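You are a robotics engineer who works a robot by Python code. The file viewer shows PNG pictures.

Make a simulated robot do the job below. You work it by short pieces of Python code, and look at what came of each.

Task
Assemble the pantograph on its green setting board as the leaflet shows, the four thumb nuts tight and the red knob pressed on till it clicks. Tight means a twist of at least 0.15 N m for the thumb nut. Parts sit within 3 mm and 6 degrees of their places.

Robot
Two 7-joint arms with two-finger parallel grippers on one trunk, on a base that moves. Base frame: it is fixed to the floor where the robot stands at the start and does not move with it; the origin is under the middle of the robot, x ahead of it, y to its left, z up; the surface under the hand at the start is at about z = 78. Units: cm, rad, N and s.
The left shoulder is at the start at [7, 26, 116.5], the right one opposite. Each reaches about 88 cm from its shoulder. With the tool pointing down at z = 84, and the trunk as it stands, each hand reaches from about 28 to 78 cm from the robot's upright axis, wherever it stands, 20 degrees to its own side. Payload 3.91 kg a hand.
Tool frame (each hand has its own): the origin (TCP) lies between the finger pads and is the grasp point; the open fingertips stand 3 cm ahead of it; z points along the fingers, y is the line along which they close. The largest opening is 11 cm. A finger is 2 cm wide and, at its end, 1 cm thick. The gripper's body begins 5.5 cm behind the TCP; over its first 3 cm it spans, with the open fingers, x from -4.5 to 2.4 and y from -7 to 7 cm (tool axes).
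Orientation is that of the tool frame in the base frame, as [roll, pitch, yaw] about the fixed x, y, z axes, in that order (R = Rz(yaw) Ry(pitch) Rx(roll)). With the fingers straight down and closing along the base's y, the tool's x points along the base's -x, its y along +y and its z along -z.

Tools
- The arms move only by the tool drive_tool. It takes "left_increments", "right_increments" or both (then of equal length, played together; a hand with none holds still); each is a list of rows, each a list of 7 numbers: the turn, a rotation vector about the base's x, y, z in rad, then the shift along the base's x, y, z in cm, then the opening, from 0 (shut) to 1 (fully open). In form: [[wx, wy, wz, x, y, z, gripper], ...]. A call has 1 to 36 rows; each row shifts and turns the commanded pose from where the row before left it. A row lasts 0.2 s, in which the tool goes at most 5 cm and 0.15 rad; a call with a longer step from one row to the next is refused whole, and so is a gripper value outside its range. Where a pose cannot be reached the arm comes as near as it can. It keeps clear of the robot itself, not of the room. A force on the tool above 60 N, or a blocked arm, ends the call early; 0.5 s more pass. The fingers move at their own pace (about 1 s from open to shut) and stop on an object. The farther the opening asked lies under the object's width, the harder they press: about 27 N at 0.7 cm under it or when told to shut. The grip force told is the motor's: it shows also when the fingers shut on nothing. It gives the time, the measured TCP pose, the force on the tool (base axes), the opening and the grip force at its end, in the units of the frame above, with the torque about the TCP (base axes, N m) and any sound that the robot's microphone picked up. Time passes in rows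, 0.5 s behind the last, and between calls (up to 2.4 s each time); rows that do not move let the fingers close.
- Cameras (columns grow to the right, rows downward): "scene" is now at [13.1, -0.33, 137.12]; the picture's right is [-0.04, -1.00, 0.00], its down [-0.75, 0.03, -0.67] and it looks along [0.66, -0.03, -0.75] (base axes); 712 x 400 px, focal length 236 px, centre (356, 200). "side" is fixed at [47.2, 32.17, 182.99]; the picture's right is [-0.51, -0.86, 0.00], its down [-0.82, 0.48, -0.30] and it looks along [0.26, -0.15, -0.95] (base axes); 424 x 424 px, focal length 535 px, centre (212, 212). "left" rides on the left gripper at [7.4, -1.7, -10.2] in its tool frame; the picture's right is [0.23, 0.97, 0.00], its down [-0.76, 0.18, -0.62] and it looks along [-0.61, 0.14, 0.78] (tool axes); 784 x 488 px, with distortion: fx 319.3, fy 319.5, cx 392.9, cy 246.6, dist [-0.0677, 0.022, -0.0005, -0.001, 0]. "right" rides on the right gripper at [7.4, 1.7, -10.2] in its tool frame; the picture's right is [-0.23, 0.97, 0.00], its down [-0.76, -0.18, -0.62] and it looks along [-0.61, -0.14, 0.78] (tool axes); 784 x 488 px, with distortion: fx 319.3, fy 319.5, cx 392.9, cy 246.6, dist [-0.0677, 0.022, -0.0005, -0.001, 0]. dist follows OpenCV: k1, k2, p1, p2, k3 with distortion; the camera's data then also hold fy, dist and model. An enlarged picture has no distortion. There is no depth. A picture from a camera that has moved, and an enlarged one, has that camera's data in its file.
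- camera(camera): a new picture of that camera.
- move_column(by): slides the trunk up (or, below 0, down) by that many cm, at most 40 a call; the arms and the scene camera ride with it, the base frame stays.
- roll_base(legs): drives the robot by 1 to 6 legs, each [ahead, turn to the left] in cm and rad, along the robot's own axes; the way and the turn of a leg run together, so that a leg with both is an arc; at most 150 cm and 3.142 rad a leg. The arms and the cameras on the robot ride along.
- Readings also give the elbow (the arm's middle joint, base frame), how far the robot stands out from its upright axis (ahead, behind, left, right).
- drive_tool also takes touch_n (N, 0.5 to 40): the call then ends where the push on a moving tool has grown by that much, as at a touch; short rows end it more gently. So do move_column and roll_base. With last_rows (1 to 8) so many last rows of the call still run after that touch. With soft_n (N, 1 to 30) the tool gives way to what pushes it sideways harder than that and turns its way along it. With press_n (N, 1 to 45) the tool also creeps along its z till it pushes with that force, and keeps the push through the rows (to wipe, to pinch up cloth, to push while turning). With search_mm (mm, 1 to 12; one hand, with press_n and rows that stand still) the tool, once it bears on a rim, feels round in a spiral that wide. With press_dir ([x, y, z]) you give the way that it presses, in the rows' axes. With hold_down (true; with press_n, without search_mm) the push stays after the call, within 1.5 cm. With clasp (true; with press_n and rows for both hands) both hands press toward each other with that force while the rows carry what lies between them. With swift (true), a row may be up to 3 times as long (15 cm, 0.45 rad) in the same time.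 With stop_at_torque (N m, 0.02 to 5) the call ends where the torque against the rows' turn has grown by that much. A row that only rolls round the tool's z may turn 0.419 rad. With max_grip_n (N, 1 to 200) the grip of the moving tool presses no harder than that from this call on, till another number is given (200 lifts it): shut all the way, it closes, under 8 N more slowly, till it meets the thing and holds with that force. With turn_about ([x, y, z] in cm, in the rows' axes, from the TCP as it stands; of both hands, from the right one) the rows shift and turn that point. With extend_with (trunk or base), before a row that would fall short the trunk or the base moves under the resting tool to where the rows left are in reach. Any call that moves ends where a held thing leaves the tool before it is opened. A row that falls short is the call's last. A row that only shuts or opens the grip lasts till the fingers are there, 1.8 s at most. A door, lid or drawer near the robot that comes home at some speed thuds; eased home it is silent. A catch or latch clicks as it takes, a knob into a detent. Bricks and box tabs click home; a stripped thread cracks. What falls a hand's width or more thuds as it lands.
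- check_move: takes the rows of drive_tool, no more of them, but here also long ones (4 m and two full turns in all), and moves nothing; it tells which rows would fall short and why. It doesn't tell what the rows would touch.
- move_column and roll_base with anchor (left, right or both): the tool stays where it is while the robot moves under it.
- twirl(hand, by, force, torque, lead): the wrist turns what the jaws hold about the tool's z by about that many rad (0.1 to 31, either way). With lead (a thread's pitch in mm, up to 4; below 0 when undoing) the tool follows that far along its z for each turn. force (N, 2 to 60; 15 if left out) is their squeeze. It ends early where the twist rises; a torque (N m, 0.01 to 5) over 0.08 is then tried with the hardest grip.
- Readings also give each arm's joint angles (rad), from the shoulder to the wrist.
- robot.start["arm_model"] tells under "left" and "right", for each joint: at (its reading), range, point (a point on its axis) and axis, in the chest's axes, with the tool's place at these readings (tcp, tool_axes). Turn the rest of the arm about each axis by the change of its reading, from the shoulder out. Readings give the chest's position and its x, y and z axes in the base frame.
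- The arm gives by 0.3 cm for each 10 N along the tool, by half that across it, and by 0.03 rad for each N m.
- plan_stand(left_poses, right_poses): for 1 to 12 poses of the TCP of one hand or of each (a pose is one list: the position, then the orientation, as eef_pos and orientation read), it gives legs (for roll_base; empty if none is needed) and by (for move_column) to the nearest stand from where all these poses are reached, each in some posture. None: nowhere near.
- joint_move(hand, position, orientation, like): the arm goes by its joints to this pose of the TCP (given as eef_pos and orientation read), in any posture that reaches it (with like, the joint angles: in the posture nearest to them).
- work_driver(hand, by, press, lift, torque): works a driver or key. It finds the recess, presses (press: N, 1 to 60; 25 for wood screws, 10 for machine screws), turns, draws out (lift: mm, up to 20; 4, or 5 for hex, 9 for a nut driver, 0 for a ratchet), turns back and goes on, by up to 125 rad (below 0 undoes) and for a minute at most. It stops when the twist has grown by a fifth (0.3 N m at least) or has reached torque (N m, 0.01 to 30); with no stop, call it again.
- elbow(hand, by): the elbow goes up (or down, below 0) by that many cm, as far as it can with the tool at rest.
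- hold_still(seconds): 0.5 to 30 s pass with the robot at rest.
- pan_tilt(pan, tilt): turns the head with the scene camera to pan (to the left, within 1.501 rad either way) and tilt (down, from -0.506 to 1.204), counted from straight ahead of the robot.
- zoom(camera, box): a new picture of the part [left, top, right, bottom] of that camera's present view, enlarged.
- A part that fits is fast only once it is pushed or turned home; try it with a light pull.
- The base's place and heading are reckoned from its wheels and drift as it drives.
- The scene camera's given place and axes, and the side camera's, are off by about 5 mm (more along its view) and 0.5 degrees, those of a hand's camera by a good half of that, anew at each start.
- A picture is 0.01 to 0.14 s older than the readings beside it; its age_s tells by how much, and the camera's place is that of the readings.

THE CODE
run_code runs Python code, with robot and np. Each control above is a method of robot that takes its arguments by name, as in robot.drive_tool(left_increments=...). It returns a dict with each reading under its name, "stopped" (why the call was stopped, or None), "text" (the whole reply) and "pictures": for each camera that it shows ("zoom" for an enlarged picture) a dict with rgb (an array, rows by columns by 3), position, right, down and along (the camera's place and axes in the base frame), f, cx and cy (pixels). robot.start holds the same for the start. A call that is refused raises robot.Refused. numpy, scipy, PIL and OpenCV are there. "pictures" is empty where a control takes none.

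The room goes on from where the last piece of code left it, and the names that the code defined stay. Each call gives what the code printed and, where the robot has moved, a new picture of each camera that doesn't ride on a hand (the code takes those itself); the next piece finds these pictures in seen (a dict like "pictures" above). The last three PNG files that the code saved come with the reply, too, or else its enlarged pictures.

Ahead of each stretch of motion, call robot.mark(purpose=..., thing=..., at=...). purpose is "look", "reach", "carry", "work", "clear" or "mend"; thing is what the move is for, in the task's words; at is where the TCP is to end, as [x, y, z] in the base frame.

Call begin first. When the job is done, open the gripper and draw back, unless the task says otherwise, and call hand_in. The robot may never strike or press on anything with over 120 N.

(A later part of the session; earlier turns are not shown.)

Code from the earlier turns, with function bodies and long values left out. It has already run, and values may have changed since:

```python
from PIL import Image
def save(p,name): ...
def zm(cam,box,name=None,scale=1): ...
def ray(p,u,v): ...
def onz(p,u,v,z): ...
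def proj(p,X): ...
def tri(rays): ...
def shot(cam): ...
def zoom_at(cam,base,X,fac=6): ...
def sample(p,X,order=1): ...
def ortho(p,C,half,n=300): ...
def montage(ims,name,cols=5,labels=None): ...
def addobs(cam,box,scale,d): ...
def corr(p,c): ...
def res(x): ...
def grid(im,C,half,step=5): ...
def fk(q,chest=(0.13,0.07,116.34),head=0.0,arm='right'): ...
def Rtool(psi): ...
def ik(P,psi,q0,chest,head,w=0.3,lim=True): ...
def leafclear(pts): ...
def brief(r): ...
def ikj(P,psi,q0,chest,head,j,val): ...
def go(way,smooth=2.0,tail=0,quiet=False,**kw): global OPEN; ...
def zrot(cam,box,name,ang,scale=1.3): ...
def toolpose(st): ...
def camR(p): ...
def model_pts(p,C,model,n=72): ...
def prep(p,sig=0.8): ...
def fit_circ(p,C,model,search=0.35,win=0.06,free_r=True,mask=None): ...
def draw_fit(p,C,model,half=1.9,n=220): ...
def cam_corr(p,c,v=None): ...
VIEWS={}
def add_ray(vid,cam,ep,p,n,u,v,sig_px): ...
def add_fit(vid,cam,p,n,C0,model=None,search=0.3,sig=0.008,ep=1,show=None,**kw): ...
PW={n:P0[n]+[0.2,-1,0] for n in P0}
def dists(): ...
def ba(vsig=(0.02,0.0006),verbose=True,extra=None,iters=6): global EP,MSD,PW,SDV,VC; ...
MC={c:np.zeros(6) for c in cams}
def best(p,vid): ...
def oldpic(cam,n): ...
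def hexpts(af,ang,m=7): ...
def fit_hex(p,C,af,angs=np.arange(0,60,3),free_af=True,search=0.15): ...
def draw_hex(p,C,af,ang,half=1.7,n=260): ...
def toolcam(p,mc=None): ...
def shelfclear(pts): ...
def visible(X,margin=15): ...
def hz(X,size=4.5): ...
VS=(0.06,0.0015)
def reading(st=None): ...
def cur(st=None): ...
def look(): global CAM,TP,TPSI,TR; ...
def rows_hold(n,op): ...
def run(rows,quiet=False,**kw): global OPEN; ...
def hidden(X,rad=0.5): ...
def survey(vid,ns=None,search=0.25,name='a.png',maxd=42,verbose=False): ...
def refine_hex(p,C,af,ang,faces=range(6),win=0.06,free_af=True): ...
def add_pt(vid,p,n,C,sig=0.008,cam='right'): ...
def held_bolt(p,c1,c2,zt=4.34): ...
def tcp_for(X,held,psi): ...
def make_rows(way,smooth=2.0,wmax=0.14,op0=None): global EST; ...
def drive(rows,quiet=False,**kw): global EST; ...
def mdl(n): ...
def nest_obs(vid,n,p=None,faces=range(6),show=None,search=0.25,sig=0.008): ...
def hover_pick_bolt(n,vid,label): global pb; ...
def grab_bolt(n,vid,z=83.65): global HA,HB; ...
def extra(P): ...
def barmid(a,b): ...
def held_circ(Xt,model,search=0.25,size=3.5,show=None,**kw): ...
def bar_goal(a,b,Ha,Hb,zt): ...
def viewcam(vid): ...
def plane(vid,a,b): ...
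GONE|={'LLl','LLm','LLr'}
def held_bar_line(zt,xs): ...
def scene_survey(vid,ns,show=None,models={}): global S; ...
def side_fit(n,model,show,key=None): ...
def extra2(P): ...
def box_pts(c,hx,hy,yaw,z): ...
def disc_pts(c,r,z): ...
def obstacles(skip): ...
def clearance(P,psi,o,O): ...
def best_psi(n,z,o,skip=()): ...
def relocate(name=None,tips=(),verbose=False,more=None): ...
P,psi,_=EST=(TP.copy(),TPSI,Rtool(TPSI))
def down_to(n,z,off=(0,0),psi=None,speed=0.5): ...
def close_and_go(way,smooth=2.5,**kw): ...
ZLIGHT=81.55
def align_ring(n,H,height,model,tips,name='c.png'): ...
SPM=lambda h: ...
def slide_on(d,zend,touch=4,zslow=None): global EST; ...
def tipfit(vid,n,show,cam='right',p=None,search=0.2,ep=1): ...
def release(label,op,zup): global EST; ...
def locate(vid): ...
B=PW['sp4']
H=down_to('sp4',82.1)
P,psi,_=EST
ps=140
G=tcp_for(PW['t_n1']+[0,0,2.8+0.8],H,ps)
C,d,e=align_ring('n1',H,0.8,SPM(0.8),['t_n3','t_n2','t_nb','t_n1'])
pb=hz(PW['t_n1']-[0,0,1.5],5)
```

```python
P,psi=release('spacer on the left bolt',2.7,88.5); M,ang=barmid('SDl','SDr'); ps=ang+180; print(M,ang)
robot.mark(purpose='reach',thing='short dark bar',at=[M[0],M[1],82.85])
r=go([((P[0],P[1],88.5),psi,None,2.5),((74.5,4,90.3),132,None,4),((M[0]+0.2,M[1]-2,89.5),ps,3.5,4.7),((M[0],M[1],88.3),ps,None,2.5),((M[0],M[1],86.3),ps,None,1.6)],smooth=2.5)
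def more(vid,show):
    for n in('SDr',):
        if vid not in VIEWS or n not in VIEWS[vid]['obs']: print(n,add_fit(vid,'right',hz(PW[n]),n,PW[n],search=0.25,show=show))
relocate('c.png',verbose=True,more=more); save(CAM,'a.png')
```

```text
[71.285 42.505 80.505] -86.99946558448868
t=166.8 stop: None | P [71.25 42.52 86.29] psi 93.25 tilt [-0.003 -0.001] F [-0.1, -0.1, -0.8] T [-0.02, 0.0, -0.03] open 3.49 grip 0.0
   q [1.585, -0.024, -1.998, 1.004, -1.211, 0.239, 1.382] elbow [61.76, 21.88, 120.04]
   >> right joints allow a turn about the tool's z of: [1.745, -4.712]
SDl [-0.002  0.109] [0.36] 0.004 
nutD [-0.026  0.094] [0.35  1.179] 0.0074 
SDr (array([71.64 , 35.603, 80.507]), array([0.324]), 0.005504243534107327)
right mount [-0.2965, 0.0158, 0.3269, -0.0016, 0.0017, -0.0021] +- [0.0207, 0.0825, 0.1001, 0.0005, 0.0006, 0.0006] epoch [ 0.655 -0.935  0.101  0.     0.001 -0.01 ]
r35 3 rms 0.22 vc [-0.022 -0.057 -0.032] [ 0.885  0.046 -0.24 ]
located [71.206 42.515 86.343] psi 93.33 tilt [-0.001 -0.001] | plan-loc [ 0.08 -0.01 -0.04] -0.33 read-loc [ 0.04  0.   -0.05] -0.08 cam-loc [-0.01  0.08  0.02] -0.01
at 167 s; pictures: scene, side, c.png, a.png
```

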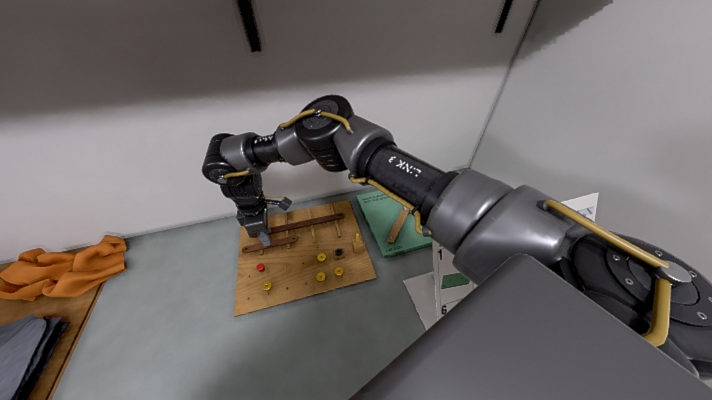

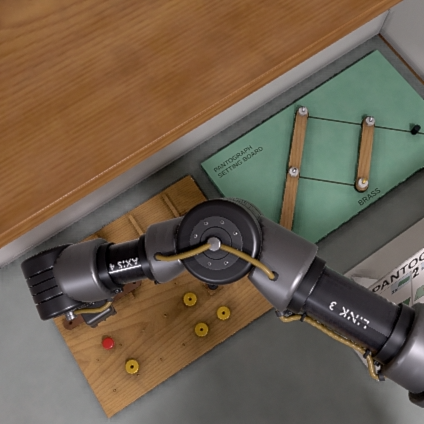

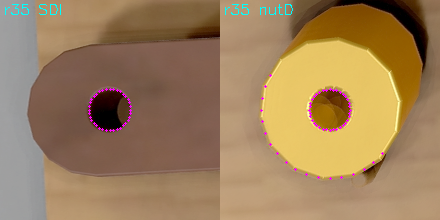

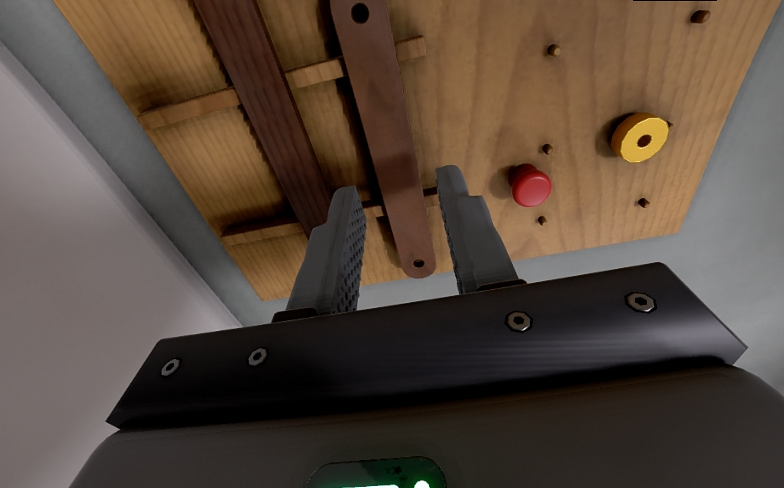

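```python
KN35=(hz(PW['knob']-[0,0,0.7],4),'r35'); save(KN35[0],'c.png')
M,ang=barmid('SDl','SDr'); ps=ang+180
r=run(np.r_[make_rows([((M[0]-0.02,M[1],82.82),ps+0.15,3.2,1.6)],2),rows_hold(1,3.2),rows_hold(1,0)])
GONE|={'SDl','SDr'}
relocate(); P,psi,R=EST
HR=R.T@(PW['SDr']-P); HL=R.T@(PW['SDl']-P); print(HR,HL); sh=[]
C,rr,e=held_circ(HR,[(0.33,0,'all')],show=sh,search=0.15); print(C,rr,e); k=held_bar_line(HR[2],[5.5,4.5,3.5,2]); print(k)
HR=np.array([C[0],k[0]*C[0]+k[1],HR[2]]); HL=np.array([C[0]-14,k[0]*(C[0]-14)+k[1],HL[2]]); print(HR,HL)
assert abs(HR[1])<0.1 and abs(HL[1])<0.1
G,ps=bar_goal(PW['t_n1'],PW['t_nb'],HL,HR,87.5); print(G,ps)
robot.mark(purpose='carry',thing='short dark bar onto the left and brass bolts',at=[G[0],G[1],85.2])
r=go([((P[0],P[1],87),psi,None,2.2),((72,35,91.3),psi-2,None,3.5),((72.5,15,91.3),76,None,4.5),((G[0]+0.2,G[1]+2,91),ps,None,4.2),((G[0],G[1],89.8),ps,None,2),(G,ps,None,1.2)],smooth=2.5)
save(look(),'a.png'); S=shot('scene'); zb=zoom_at('scene',cam_corr(S,MC['scene']),[71,-8,84],5); Image.fromarray(zb['rgb']).resize((1424,800),Image.LANCZOS).save('b.png')
```

```text
t=168.9 stop: None | P [71.4  42.44 82.68] psi 92.91 tilt [-0.003 -0.005] F [-0.5, -0.6, 0.6] T [-0.02, -0.02, 0.01] open 2.17 grip 26.6
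   q [1.517, -0.051, -2.03, 0.916, -1.171, 0.23, 1.349] elbow [61.04, 23.02, 117.44]
   >> right joints allow a turn about the tool's z of: [1.92, -4.712]
right mount [-0.2983, 0.0132, 0.3286, -0.0017, 0.0018, -0.0021] +- [0.0207, 0.0824, 0.1001, 0.0005, 0.0006, 0.0005] epoch [ 0.657 -0.935  0.102  0.     0.001 -0.01 ]
r36 1 rms 0.07 vc [-0.016 -0.067 -0.001] [ 0.557 -0.129 -0.599]
located [71.386 42.501 82.741] psi 92.77 tilt [-0.002 -0.002] | plan-loc [-0.12  0.01  0.08] 0.37 read-loc [ 0.01 -0.06 -0.06] 0.14 cam-loc [-0.01  0.06  0.04] -0.02
[6.981 0.068 2.251] [-7.018  0.121  2.227]
[6.976 0.013 2.251] [0.319] 0.006250106104358444
[[ 5.5   -0.027  2.271]
 [ 4.5   -0.025  2.27 ]
 [ 3.5   -0.023  2.271]
 [ 2.     0.     2.313]]
[-0.008  0.011]
[ 6.976 -0.043  2.251] [-7.024  0.066  2.227]
[70.352 -8.339 87.5  ] 49.62940634910616
t=173.4 stop: None | P [70.45 -8.33 87.57] psi 50.05 tilt [-0.001  0.003] F [0.1, 0.3, -0.9] T [0.0, 0.0, -0.01] open 2.17 grip 26.8
   q [1.78, 1.265, -2.1, 1.773, -1.234, -0.002, 1.564] elbow [53.46, -23.33, 122.1]
   >> right joints allow a turn about the tool's z of: [1.396, -4.538]
at 173 s; pictures: scene, side, c.png, a.png, b.png
```

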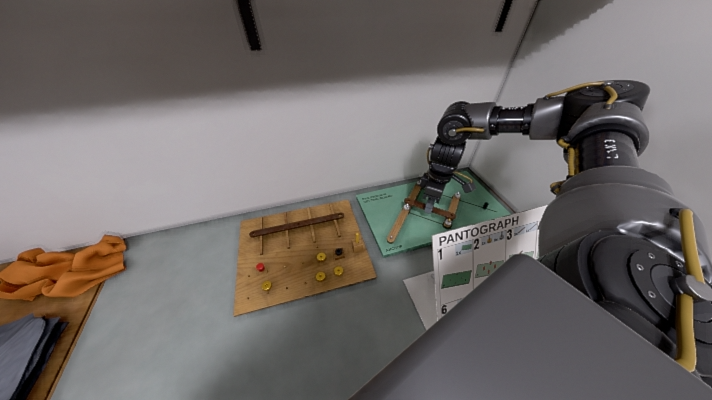

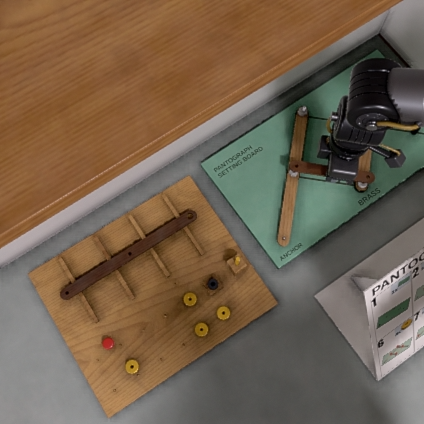

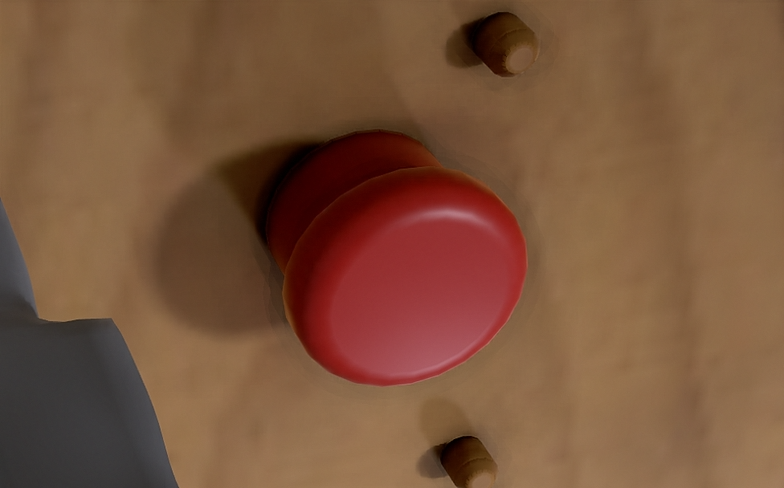

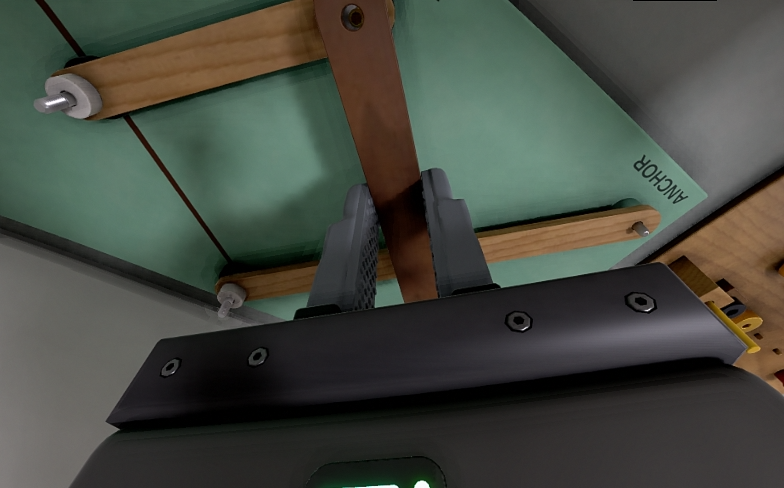

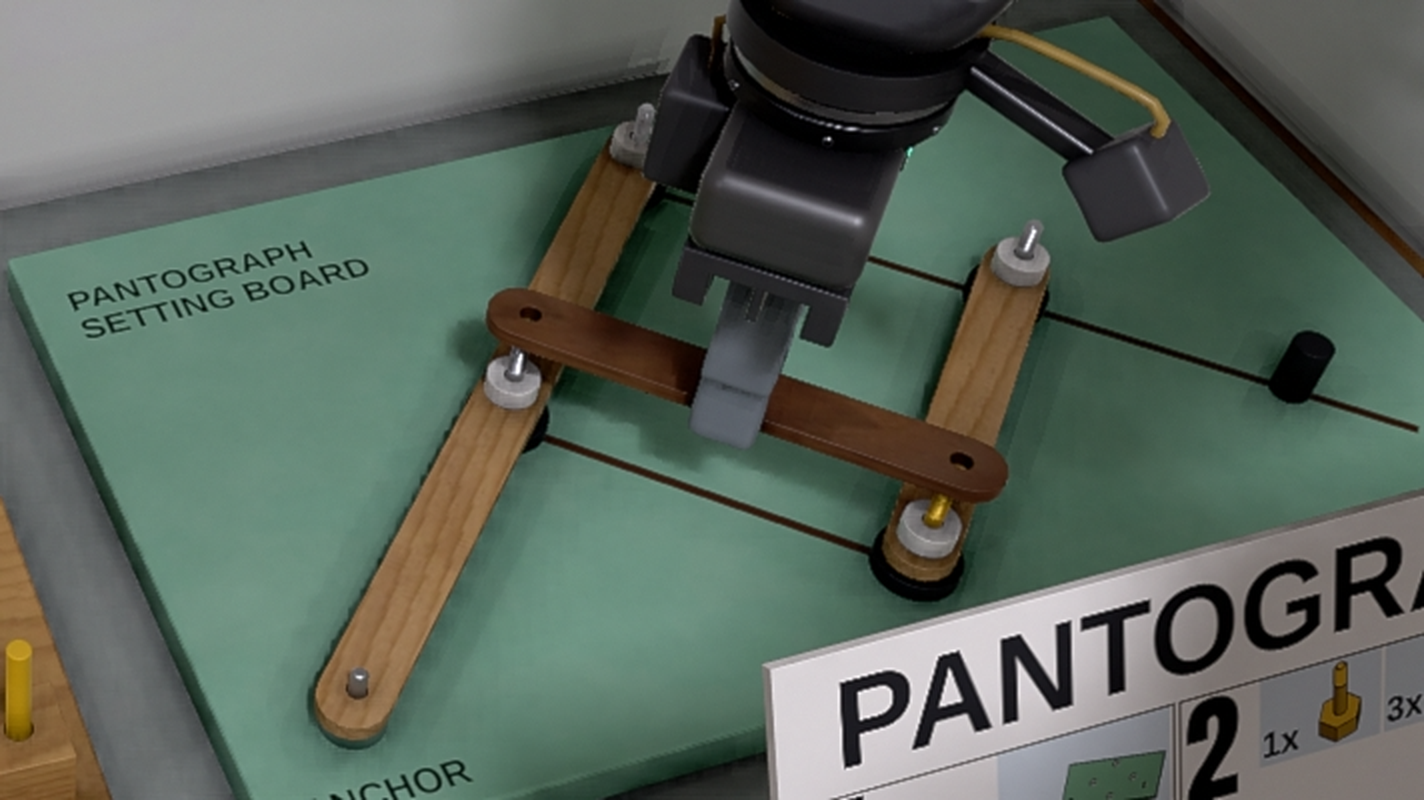

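```python
HR=np.array([6.976,0.01,2.25]); HL=np.array([-7.024,0.04,2.23])
def more(vid,show):
    print(add_fit(vid,'right',hz(PW['anchor'],2.2),'anchor',PW['anchor'],search=0.2,show=show,win=0.03,sig=0.015))
vid,show=relocate(tips=['t_nb','t_n3','t_n2'],more=more); P,psi,R=EST
PW['hL37']=P+R@HL; PW['hR37']=P+R@HR; HOLE=[(0.35,0,'all')]
scene_survey('s37',['LDr','LDm','LDl','nutA','nutB','nutC','nb','t_n3'],show,models={'nb':[(1.41,-0.7,'near')],'t_n3':[(0.3,-0.13,'far')]})
base=cam_corr(S,MC['scene'])
for n in('hL37','hR37'):
    print(n,add_fit('s37','scene',zoom_at('scene',base,PW[n],6),n,PW[n],model=HOLE,search=0.3,show=show,sig=0.01,free_r=False)); side_fit(n,HOLE,show)
ba(vsig=VS,extra=lambda P:extra(P)+[(np.linalg.norm(P['hL37']-P['hR37'])-14)/0.01,(P['hL37'][2]-(EST[0]+EST[2]@HL)[2])/0.05,(P['hR37'][2]-(EST[0]+EST[2]@HR)[2])/0.05],verbose=2); P,psi,R=locate(vid)
for n,Hh,t in(('hL37',HL,'t_n1'),('hR37',HR,'t_nb')): print(n,'fixed cams',PW[t]-PW[n],'hand',PW[t]-(P+R@Hh))
montage([s[0] for s in show],'a.png',8,[s[1] for s in show])
```

```text
t_nb [-0.015 -0.038] [0.195] 0.0009 
t_n3 [-0.115  0.006] [0.196] 0.0012 
t_n2 [-0.17  -0.027] [0.199] 0.0032 
(array([64.215,  6.167, 82.392]), array([0.14]), 0.005756073618044886)
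right mount [-0.2927, 0.012, 0.3294, -0.0018, 0.0016, -0.0023] +- [0.0199, 0.0821, 0.1001, 0.0005, 0.0005, 0.0005] epoch [ 0.655 -0.937  0.102  0.     0.001 -0.01 ]
r37 4 rms 0.53 vc [ 0.026  0.052 -0.01 ] [-1.105 -1.055 -0.982]
located [70.307 -8.38  87.574] psi 49.92 tilt [0.002 0.003] | plan-loc [ 0.05  0.04 -0.07] -0.29 read-loc [ 0.14  0.05 -0.  ] 0.14 cam-loc [-0.03 -0.04 -0.05] -0.01
LDr [-0.053  0.023] 0.005 | LDm [-0.03   0.015] 0.026 | LDl [-0.04   0.006] 0.013 | nutA [-0.041  0.012] 0.013 | nutB [-0.025  0.022] 0.012 | nutC [-0.015  0.015] 0.018 | nb [-0.038  0.034] 0.005 | t_n3 [-0.217  0.433] 0.01 | 
hL37 (array([74.76 , -2.948, 85.368]), array([0.35]), 0.00853573837830865)
side hL37 [ 0.015 -0.006] 0.0054
hR37 (array([ 65.791, -13.69 ,  85.301]), array([0.35]), 0.007880645759233418)
side hR37 [ 0.049 -0.025] 0.0122
right mount [-0.2927, -0.0082, 0.355, -0.0017, 0.0016, -0.0024] +- [0.0198, 0.0365, 0.0421, 0.0005, 0.0005, 0.0005] epoch [ 0.666 -0.951  0.102  0.     0.001 -0.01 ]
r37 4 rms 0.60 vc [ 0.017  0.043 -0.006] [-1.4   -0.67  -1.007]
s37 10 rms 2.68 vc [-0.054  0.027 -0.033] [ 0.898  0.767 -0.722]
located [70.308 -8.384 87.568] psi 49.93 tilt [0.002 0.003] | plan-loc [-0.    0.    0.01] -0.01 read-loc [0.14 0.05 0.  ] 0.12 cam-loc [-0.03 -0.03 -0.04] -0.02
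hL37 fixed cams [ 0.034  0.02  -1.573] hand [ 0.042  0.018 -1.559]
hR37 fixed cams [ 0.035  0.053 -1.494] hand [ 0.074  0.026 -1.488]
at 173 s; pictures: a.png
```

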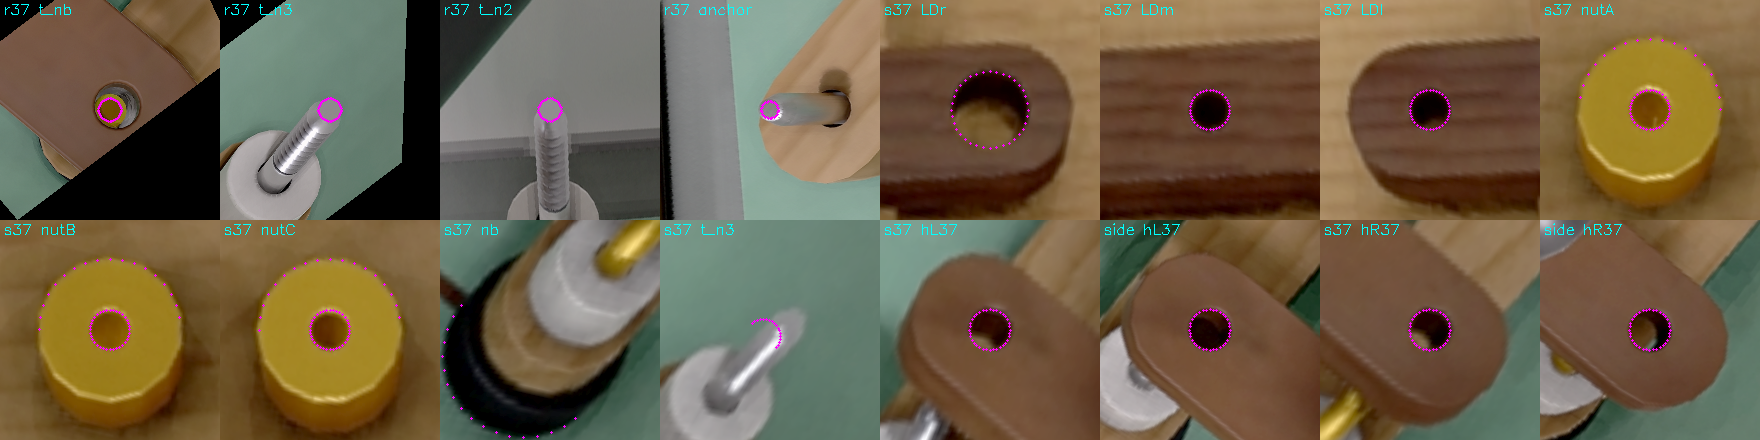

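```python
VIEWS['s37']['obs'].pop('t_n3')
P,psi,_=EST; G=P+[0.035,0.025,0]; EST=(P,psi,Rtool(psi)); zs=82.9+2.24
r=go([((G[0],G[1],86.5),psi+0.05,None,0.3),((G[0],G[1],zs-0.15),psi+0.05,None,0.25)],smooth=1.5,touch_n=5)
save(look(),'a.png'); print(TP,TPSI,TR[:2,2]); S=shot('scene'); zb=zoom_at('scene',cam_corr(S,MC['scene']),[71,-8,83],6); Image.fromarray(zb['rgb']).resize((1424,800),Image.LANCZOS).save('b.png')
```

```text
t=176.4 stop: stopped in row 12 (right hand): the force on the tool changed by as much as was asked; the commanded pose now lies on the row's line, as far along as the tool got | P [70.37 -8.37 85.1 ] psi 50.05 tilt [-0.001  0.002] F [0.1, 0.5, 0.3] T [-0.03, 0.01, 0.0] open 2.17 grip 27.2
   q [1.71, 1.248, -2.105, 1.742, -1.168, -0.021, 1.552] elbow [54.47, -22.62, 120.88]
   >> right joints allow a turn about the tool's z of: [1.396, -4.538]
   >> stopped in row 12 (right hand): the force on the tool changed by as much as was asked; the commanded pose now lies on the row's line, as far along as the tool got
[70.477 -8.288 85.109] 49.951627434861784 [-0.001  0.003]
at 176 s; pictures: scene, side, a.png, b.png
```

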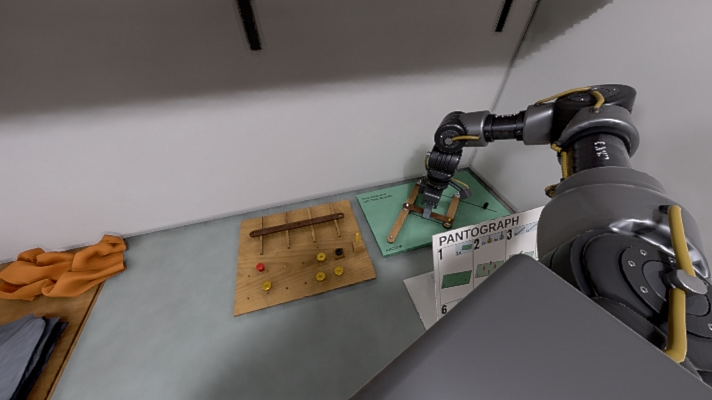

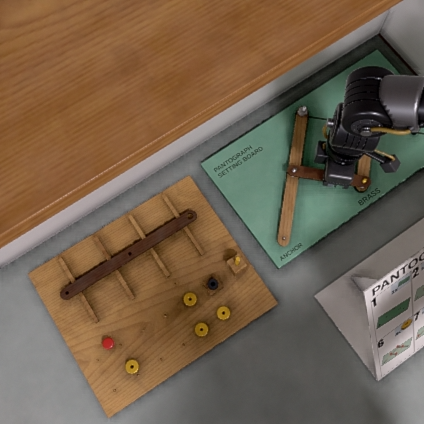

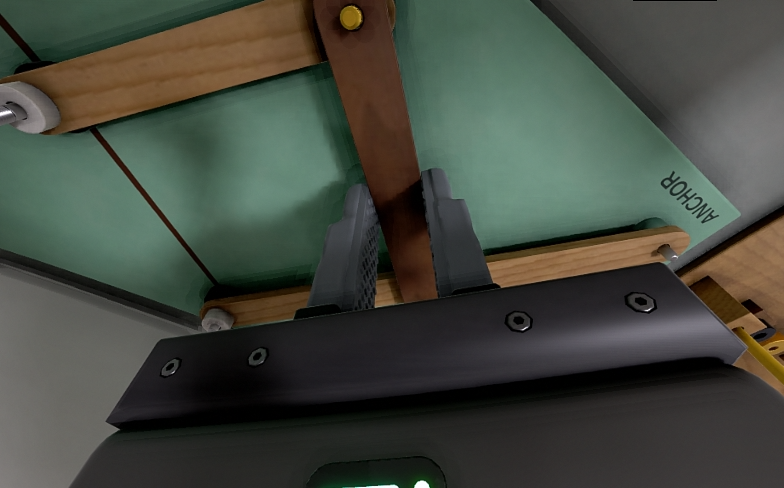

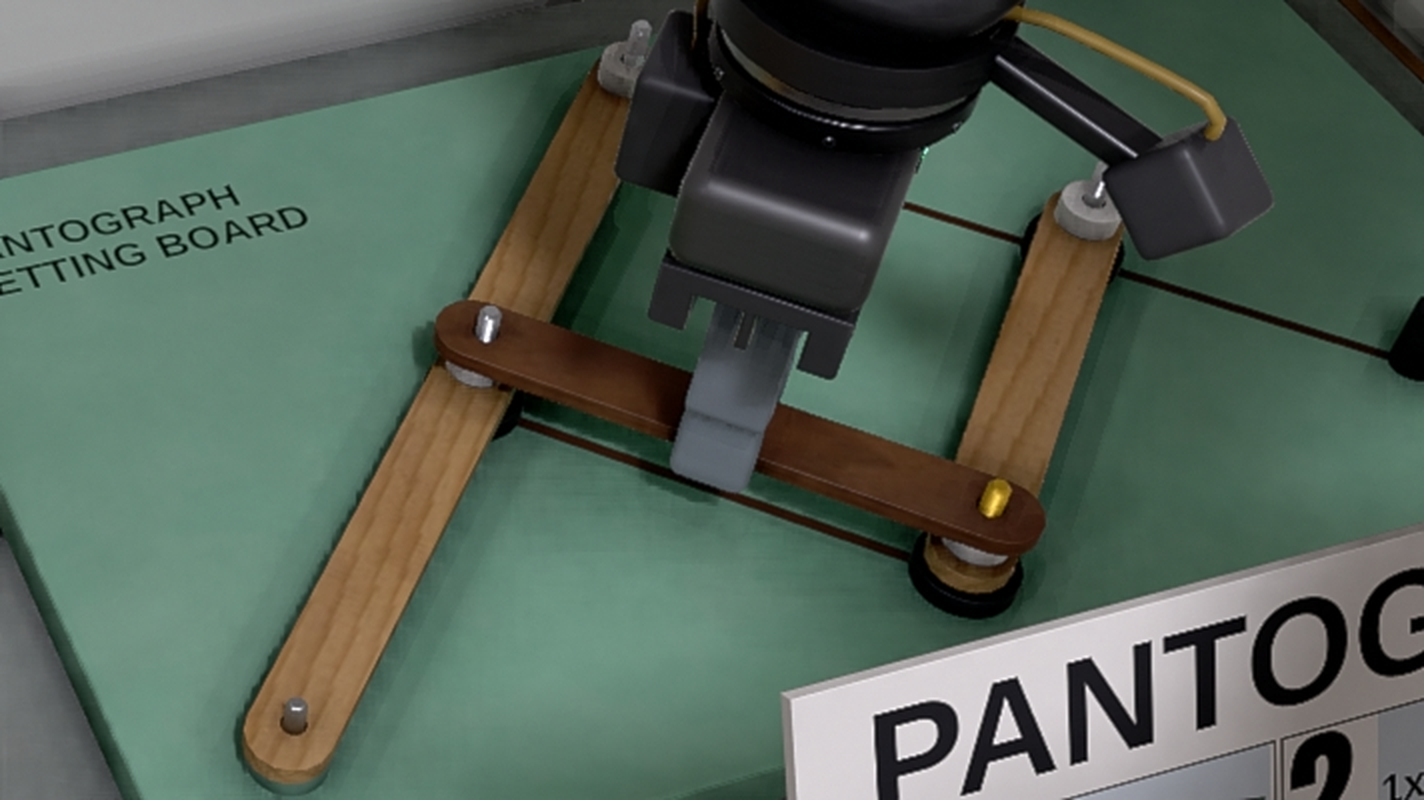

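```python
ba(vsig=VS,extra=extra,verbose=False)
P,psi=release('short dark bar',3.4,89); M,ang=barmid('LDl','LDm'); _,ang=barmid('LDl','LDr'); ps=ang+180; print(M,ang)
robot.mark(purpose='reach',thing='long dark bar',at=[M[0],M[1],82.85])
r=go([((P[0],P[1],89),psi,None,2.5),((71.5,-1,90.6),56,None,4),((M[0]-0.3,M[1]-2,89.5),ps,3.5,4.7),((M[0],M[1],88.3),ps,None,2.5),((M[0],M[1],86.3),ps,None,1.6)],smooth=2.5)
def more(vid,show):
    for n in('LDm',):
        if vid not in VIEWS or n not in VIEWS[vid]['obs']: print(n,add_fit(vid,'right',hz(PW[n]),n,PW[n],search=0.25,show=show))
vid,show=relocate('c.png',verbose=True,more=more); save(CAM,'a.png')
```

```text
[76.687 40.633 80.51 ] -86.99670435722396
t=181.1 stop: None | P [76.65 40.65 86.21] psi 92.68 tilt [-0.003 -0.001] F [0.0, 0.3, 0.2] T [0.01, -0.01, 0.02] open 3.38 grip 0.0
   q [1.59, -0.066, -2.149, 0.752, -1.168, 0.429, 1.227] elbow [61.19, 23.19, 119.76]
   >> right joints allow a turn about the tool's z of: [2.094, -4.538]
LDl [-0.031  0.052] [0.349] 0.001 
LDm [-0.023 -0.059] [0.349] 0.002 
nutD [-0.185  0.023] [0.346 1.195] 0.0041 
right mount [-0.2909, 0.014, 0.3295, -0.0018, 0.0015, -0.0023] +- [0.0197, 0.0816, 0.0993, 0.0005, 0.0005, 0.0005] epoch [ 0.652 -0.936  0.103  0.     0.001 -0.01 ]
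r38 3 rms 0.11 vc [-0.008 -0.021  0.127] [ 0.053 -0.785 -0.447]
located [76.589 40.587 86.276] psi 92.66 tilt [-0.004 -0.001] | plan-loc [0.1  0.05 0.02] 0.34 read-loc [ 0.06  0.06 -0.07] 0.02 cam-loc [-0.03 -0.06  0.11] 0.01
at 181 s; pictures: scene, side, c.png, a.png
```

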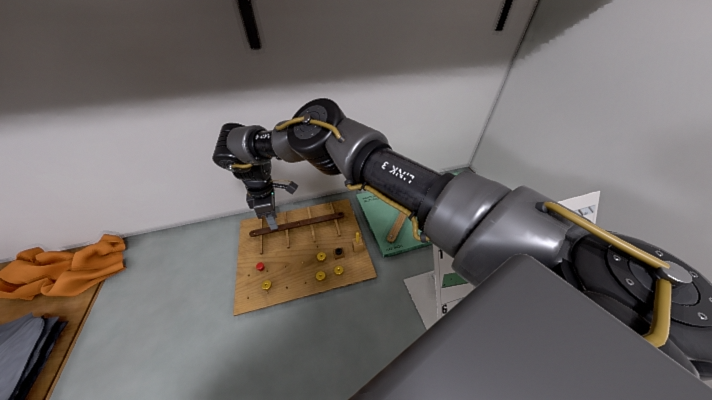

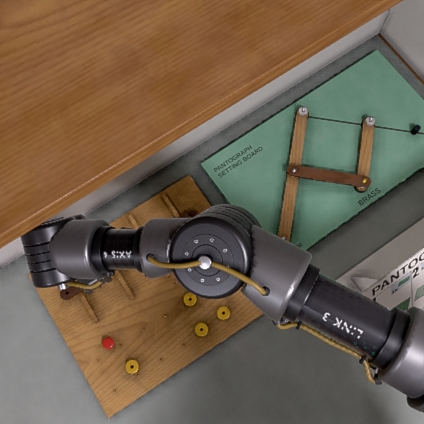

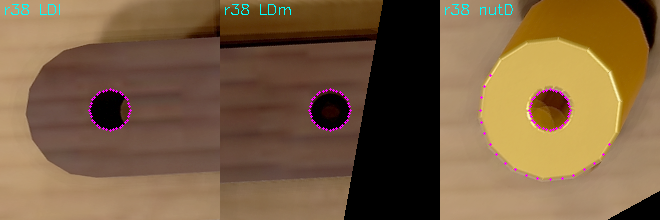

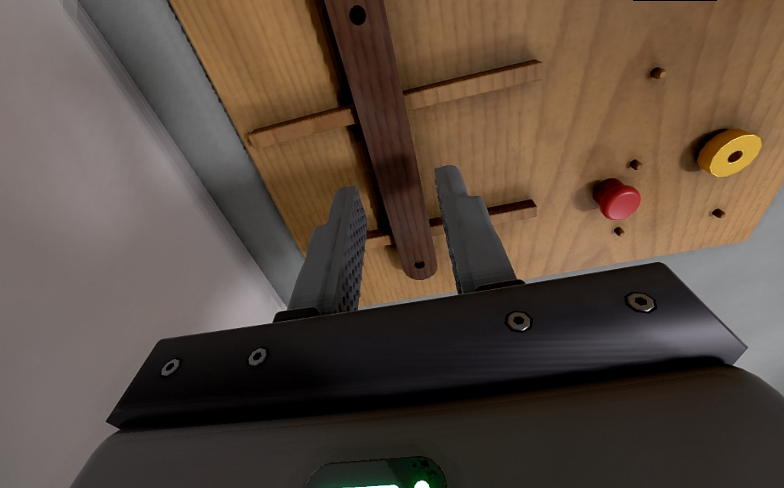

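```python
M,_=barmid('LDl','LDm'); _,ang=barmid('LDl','LDr'); ps=ang+180
r=run(np.r_[make_rows([((M[0]-0.04,M[1],82.82),ps-0.1,3.2,1.6)],2),rows_hold(1,3.2),rows_hold(1,0)])
GONE|={'LDl','LDm','LDr'}
relocate(); P,psi,R=EST
HR=R.T@(PW['LDm']-P); HL=R.T@(PW['LDl']-P); HB=R.T@(PW['LDr']-P); print(HR,HL,HB); sh=[]
C,rr,e=held_circ(HR,[(0.345,0,'all')],show=sh,search=0.15); print(C,rr,e)
HR=np.array([C[0],C[1],HR[2]]); HL=np.array([C[0]-14,0.02-C[1],HL[2]]); print(HR,HL)
assert abs(HR[1])<0.1 and abs(HL[1])<0.1
G,ps=bar_goal(PW['t_n2'],PW['t_n3'],HL,HR,87.7); print(G,ps)
robot.mark(purpose='carry',thing='long dark bar onto the far and right bolts',at=[G[0],G[1],85.2])
r=go([((P[0],P[1],87),psi,None,2.0),((77,32,91.3),psi,None,3.3),((79,8,91.5),72,None,4.3),((G[0]-0.2,G[1]+2,91),ps,None,4.2),((G[0],G[1],89.8),ps,None,2),(G,ps,None,1.2)],smooth=2.5)
save(look(),'a.png'); S=shot('scene'); zb=zoom_at('scene',cam_corr(S,MC['scene']),[75,-18,84],5); Image.fromarray(zb['rgb']).resize((1424,800),Image.LANCZOS).save('b.png')
```

```text
t=183.0 stop: None | P [76.53 40.57 82.86] psi 93.25 tilt [ 0.002 -0.003] F [-0.4, 0.2, 0.8] T [0.07, 0.01, -0.02] open 2.17 grip 26.9
   q [1.524, -0.091, -2.182, 0.684, -1.124, 0.421, 1.204] elbow [60.35, 23.82, 116.57]
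   >> right joints allow a turn about the tool's z of: [2.269, -4.538]
no features
[ 7.002 -0.054  2.299] [-6.998 -0.026  2.301] [20.999 -0.075  2.295]
[ 6.944 -0.005  2.299] [0.345] 0.0010404652159626312
[ 6.944 -0.005  2.299] [-7.056  0.025  2.301]
[ 80.904 -17.522  87.7  ] 50.197498200147486
t=187.8 stop: None | P [ 80.89 -17.58  87.66] psi 50.34 tilt [-0.002 -0.005] F [-0.5, -0.4, -1.0] T [0.04, -0.01, -0.03] open 2.17 grip 27.2
   q [1.721, 1.089, -2.176, 1.058, -1.189, 0.283, 1.068] elbow [58.04, -18.17, 121.92]
   >> right joints allow a turn about the tool's z of: [2.094, -4.189]
at 188 s; pictures: scene, side, a.png, b.png
```

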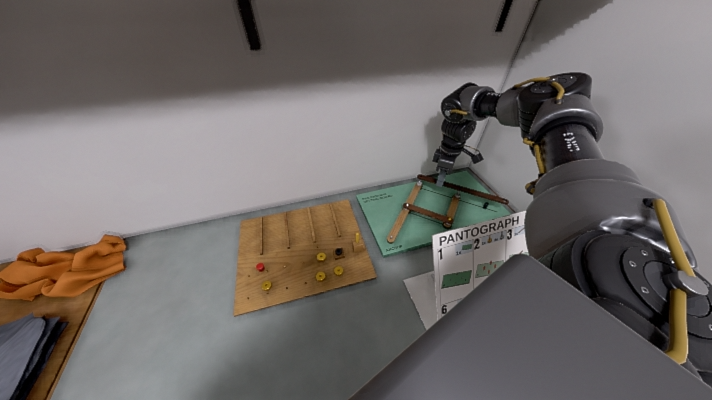

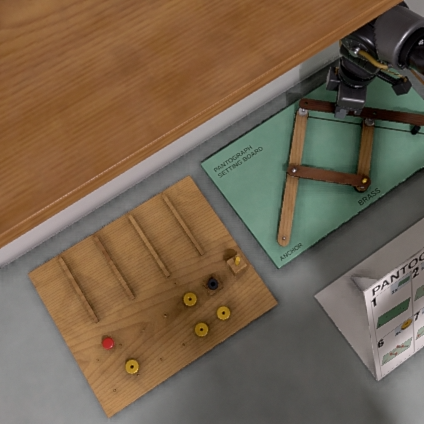

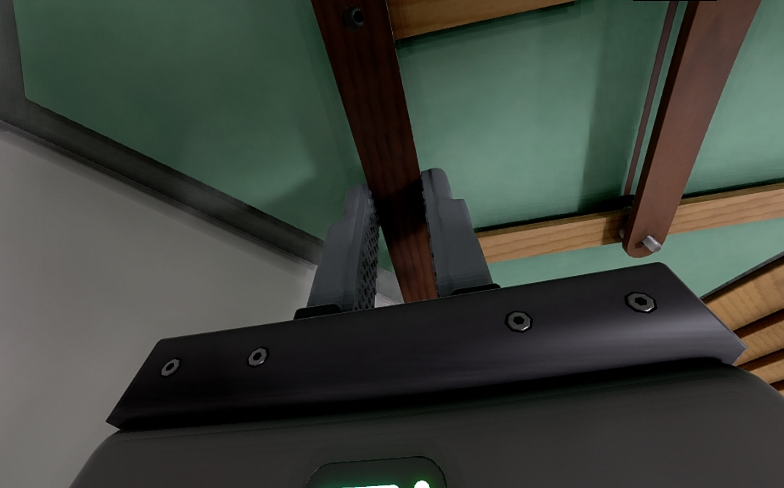

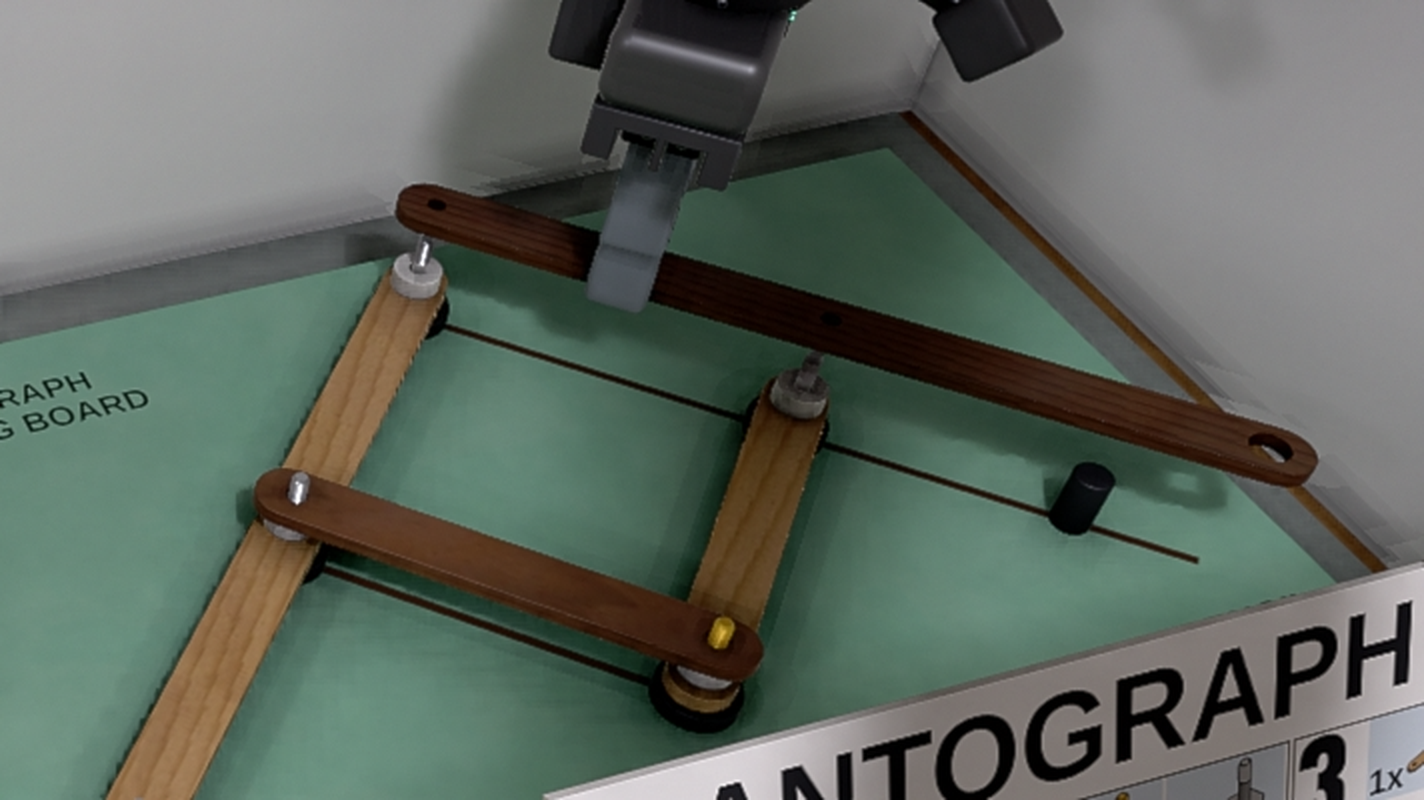

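```python
vid,show=relocate(tips=['t_n3','t_n1']); P,psi,R=EST
sh=[]; C,rr,e=held_circ(HR,[(0.345,0,'all')],show=sh,search=0.1); print('held mid hole',C,rr,e)
HBg=HR+(HR-HL)
PW['hL39']=P+R@HL; PW['hR39']=P+R@HR; PW['hB39']=P+R@HBg; HOLE=[(0.345,0,'all')]
scene_survey('s39',['nutA','nutB','nutC','nutD','nb'],show,models={'nb':[(1.41,-0.7,'near')]})
base=cam_corr(S,MC['scene'])
for n in('hL39','hR39'):
    print(n,add_fit('s39','scene',zoom_at('scene',base,PW[n],6),n,PW[n],model=HOLE,search=0.2,show=show,sig=0.015,free_r=False)); side_fit(n,HOLE,show)
print(add_fit('s39','scene',zoom_at('scene',base,PW['hB39'],6),'hB39',PW['hB39'],model=[(0.675,0,'all')],search=0.3,show=show,sig=0.015,free_r=False))
ba(vsig=VS,extra=lambda P:extra(P)+[(np.linalg.norm(P['hL39']-P['hR39'])-14)/0.01,(P['hR39'][2]-(EST[0]+EST[2]@HR)[2])/0.08]+list((P['hL39']+P['hB39']-2*P['hR39'])/0.01),verbose=2); P,psi,R=locate(vid)
for n,Hh,t in(('hL39',HL,'t_n2'),('hR39',HR,'t_n3')): print(n,'fixed cams',PW[t]-PW[n],'hand',PW[t]-(P+R@Hh))
print(PW['hB39'],P+R@HBg)
montage([s[0] for s in show]+sh,'a.png',7)
```

```text
t_n3 [-0.096  0.097] [0.196] 0.0011 
t_n1 [-0.092  0.099] [0.197] 0.0012 
right mount [-0.2944, 0.0204, 0.3333, -0.0018, 0.0015, -0.0023] +- [0.0191, 0.0814, 0.0993, 0.0005, 0.0005, 0.0005] epoch [ 0.649 -0.924  0.102  0.     0.001 -0.01 ]
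r40 2 rms 0.13 vc [-0.102  0.014  0.001] [-0.098 -0.773 -0.499]
located [ 80.886 -17.511  87.826] psi 50.43 tilt [-0.001 -0.006] | plan-loc [ 0.02 -0.01 -0.13] -0.24 read-loc [ 0.   -0.07 -0.17] -0.09 cam-loc [-0.08  0.08 -0.01] 0.01
held mid hole [ 6.94  -0.013  2.299] [0.343] 0.0030485548722549985
nutA [-0.03   0.011] 0.015 | nutB [-0.016  0.018] 0.012 | nutC [-0.002  0.014] 0.019 | nutD [-0.025  0.013] 0.016 | nb [-0.042  0.051] 0.007 | 
hL39 (array([ 85.295, -12.043,  85.489]), array([0.345]), 0.017511957370644968)
side hL39 [0.01  0.013] 0.0066
hR39 (array([ 76.384, -22.803,  85.562]), array([0.345]), 0.011566912264887107)
side hR39 [0.007 0.044] 0.0053
(array([ 67.443, -33.523,  85.636]), array([0.675]), 0.01475675917570524)
right mount [-0.2936, 0.0516, 0.2951, -0.0018, 0.0015, -0.0023] +- [0.0191, 0.0509, 0.0609, 0.0005, 0.0005, 0.0005] epoch [ 0.636 -0.923  0.105  0.     0.001 -0.01 ]
r40 2 rms 0.13 vc [-0.102  0.013 -0.   ] [-0.088 -0.777 -0.492]
s39 8 rms 0.45 vc [-0.002 -0.017  0.005] [ 0.035  0.056 -0.353]
located [ 80.885 -17.511  87.826] psi 50.43 tilt [-0.001 -0.006] | plan-loc [0. 0. 0.] 0.00 read-loc [ 0.01 -0.07 -0.17] -0.09 cam-loc [-0.08  0.08 -0.01] 0.01
hL39 fixed cams [ 0.02   0.006 -1.616] hand [ 0.046  0.001 -1.598]
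hR39 fixed cams [-0.036  0.03  -1.644] hand [-0.011  0.027 -1.666]
[ 67.592 -33.692  85.571] [ 67.569 -33.692  85.636]
at 188 s; pictures: a.png
```

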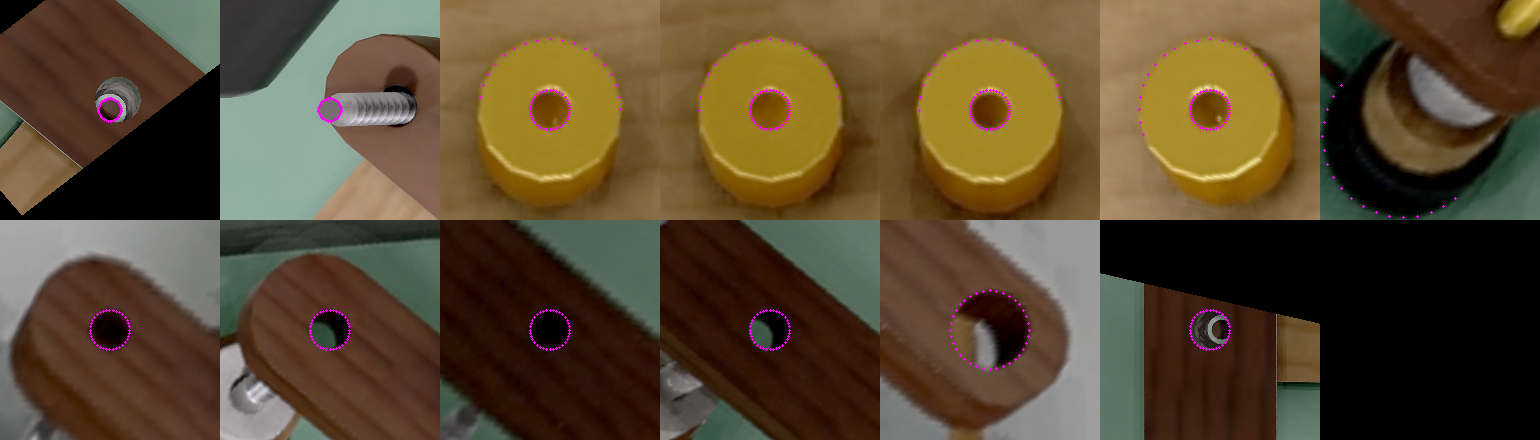

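```python
P,psi,_=EST; G=P+[0.0,0.015,0]; EST=(P,psi,Rtool(psi)); zs=82.9+2.3
r=go([((G[0],G[1],86.6),psi-0.1,None,0.3),((G[0],G[1],zs-0.15),psi-0.1,None,0.25)],smooth=1.5,touch_n=5)
save(look(),'a.png'); print(TP,TPSI,TR[:2,2]); S=shot('scene'); zb=zoom_at('scene',cam_corr(S,MC['scene']),[75,-18,83],5); Image.fromarray(zb['rgb']).resize((1424,800),Image.LANCZOS).save('b.png')
```

```text
t=190.4 stop: None | P [ 80.88 -17.55  85.25] psi 50.34 tilt [ 0.001 -0.005] F [0.1, -1.0, 4.9] T [-0.02, 0.01, 0.02] open 2.17 grip 26.9
   q [1.646, 1.079, -2.162, 1.033, -1.126, 0.288, 1.075] elbow [58.63, -17.93, 120.29]
   >> right joints allow a turn about the tool's z of: [2.094, -4.189]
[ 80.784 -17.703  85.252] 50.36117333368836 [ 0.003 -0.004]
at 190 s; pictures: scene, side, a.png, b.png
```

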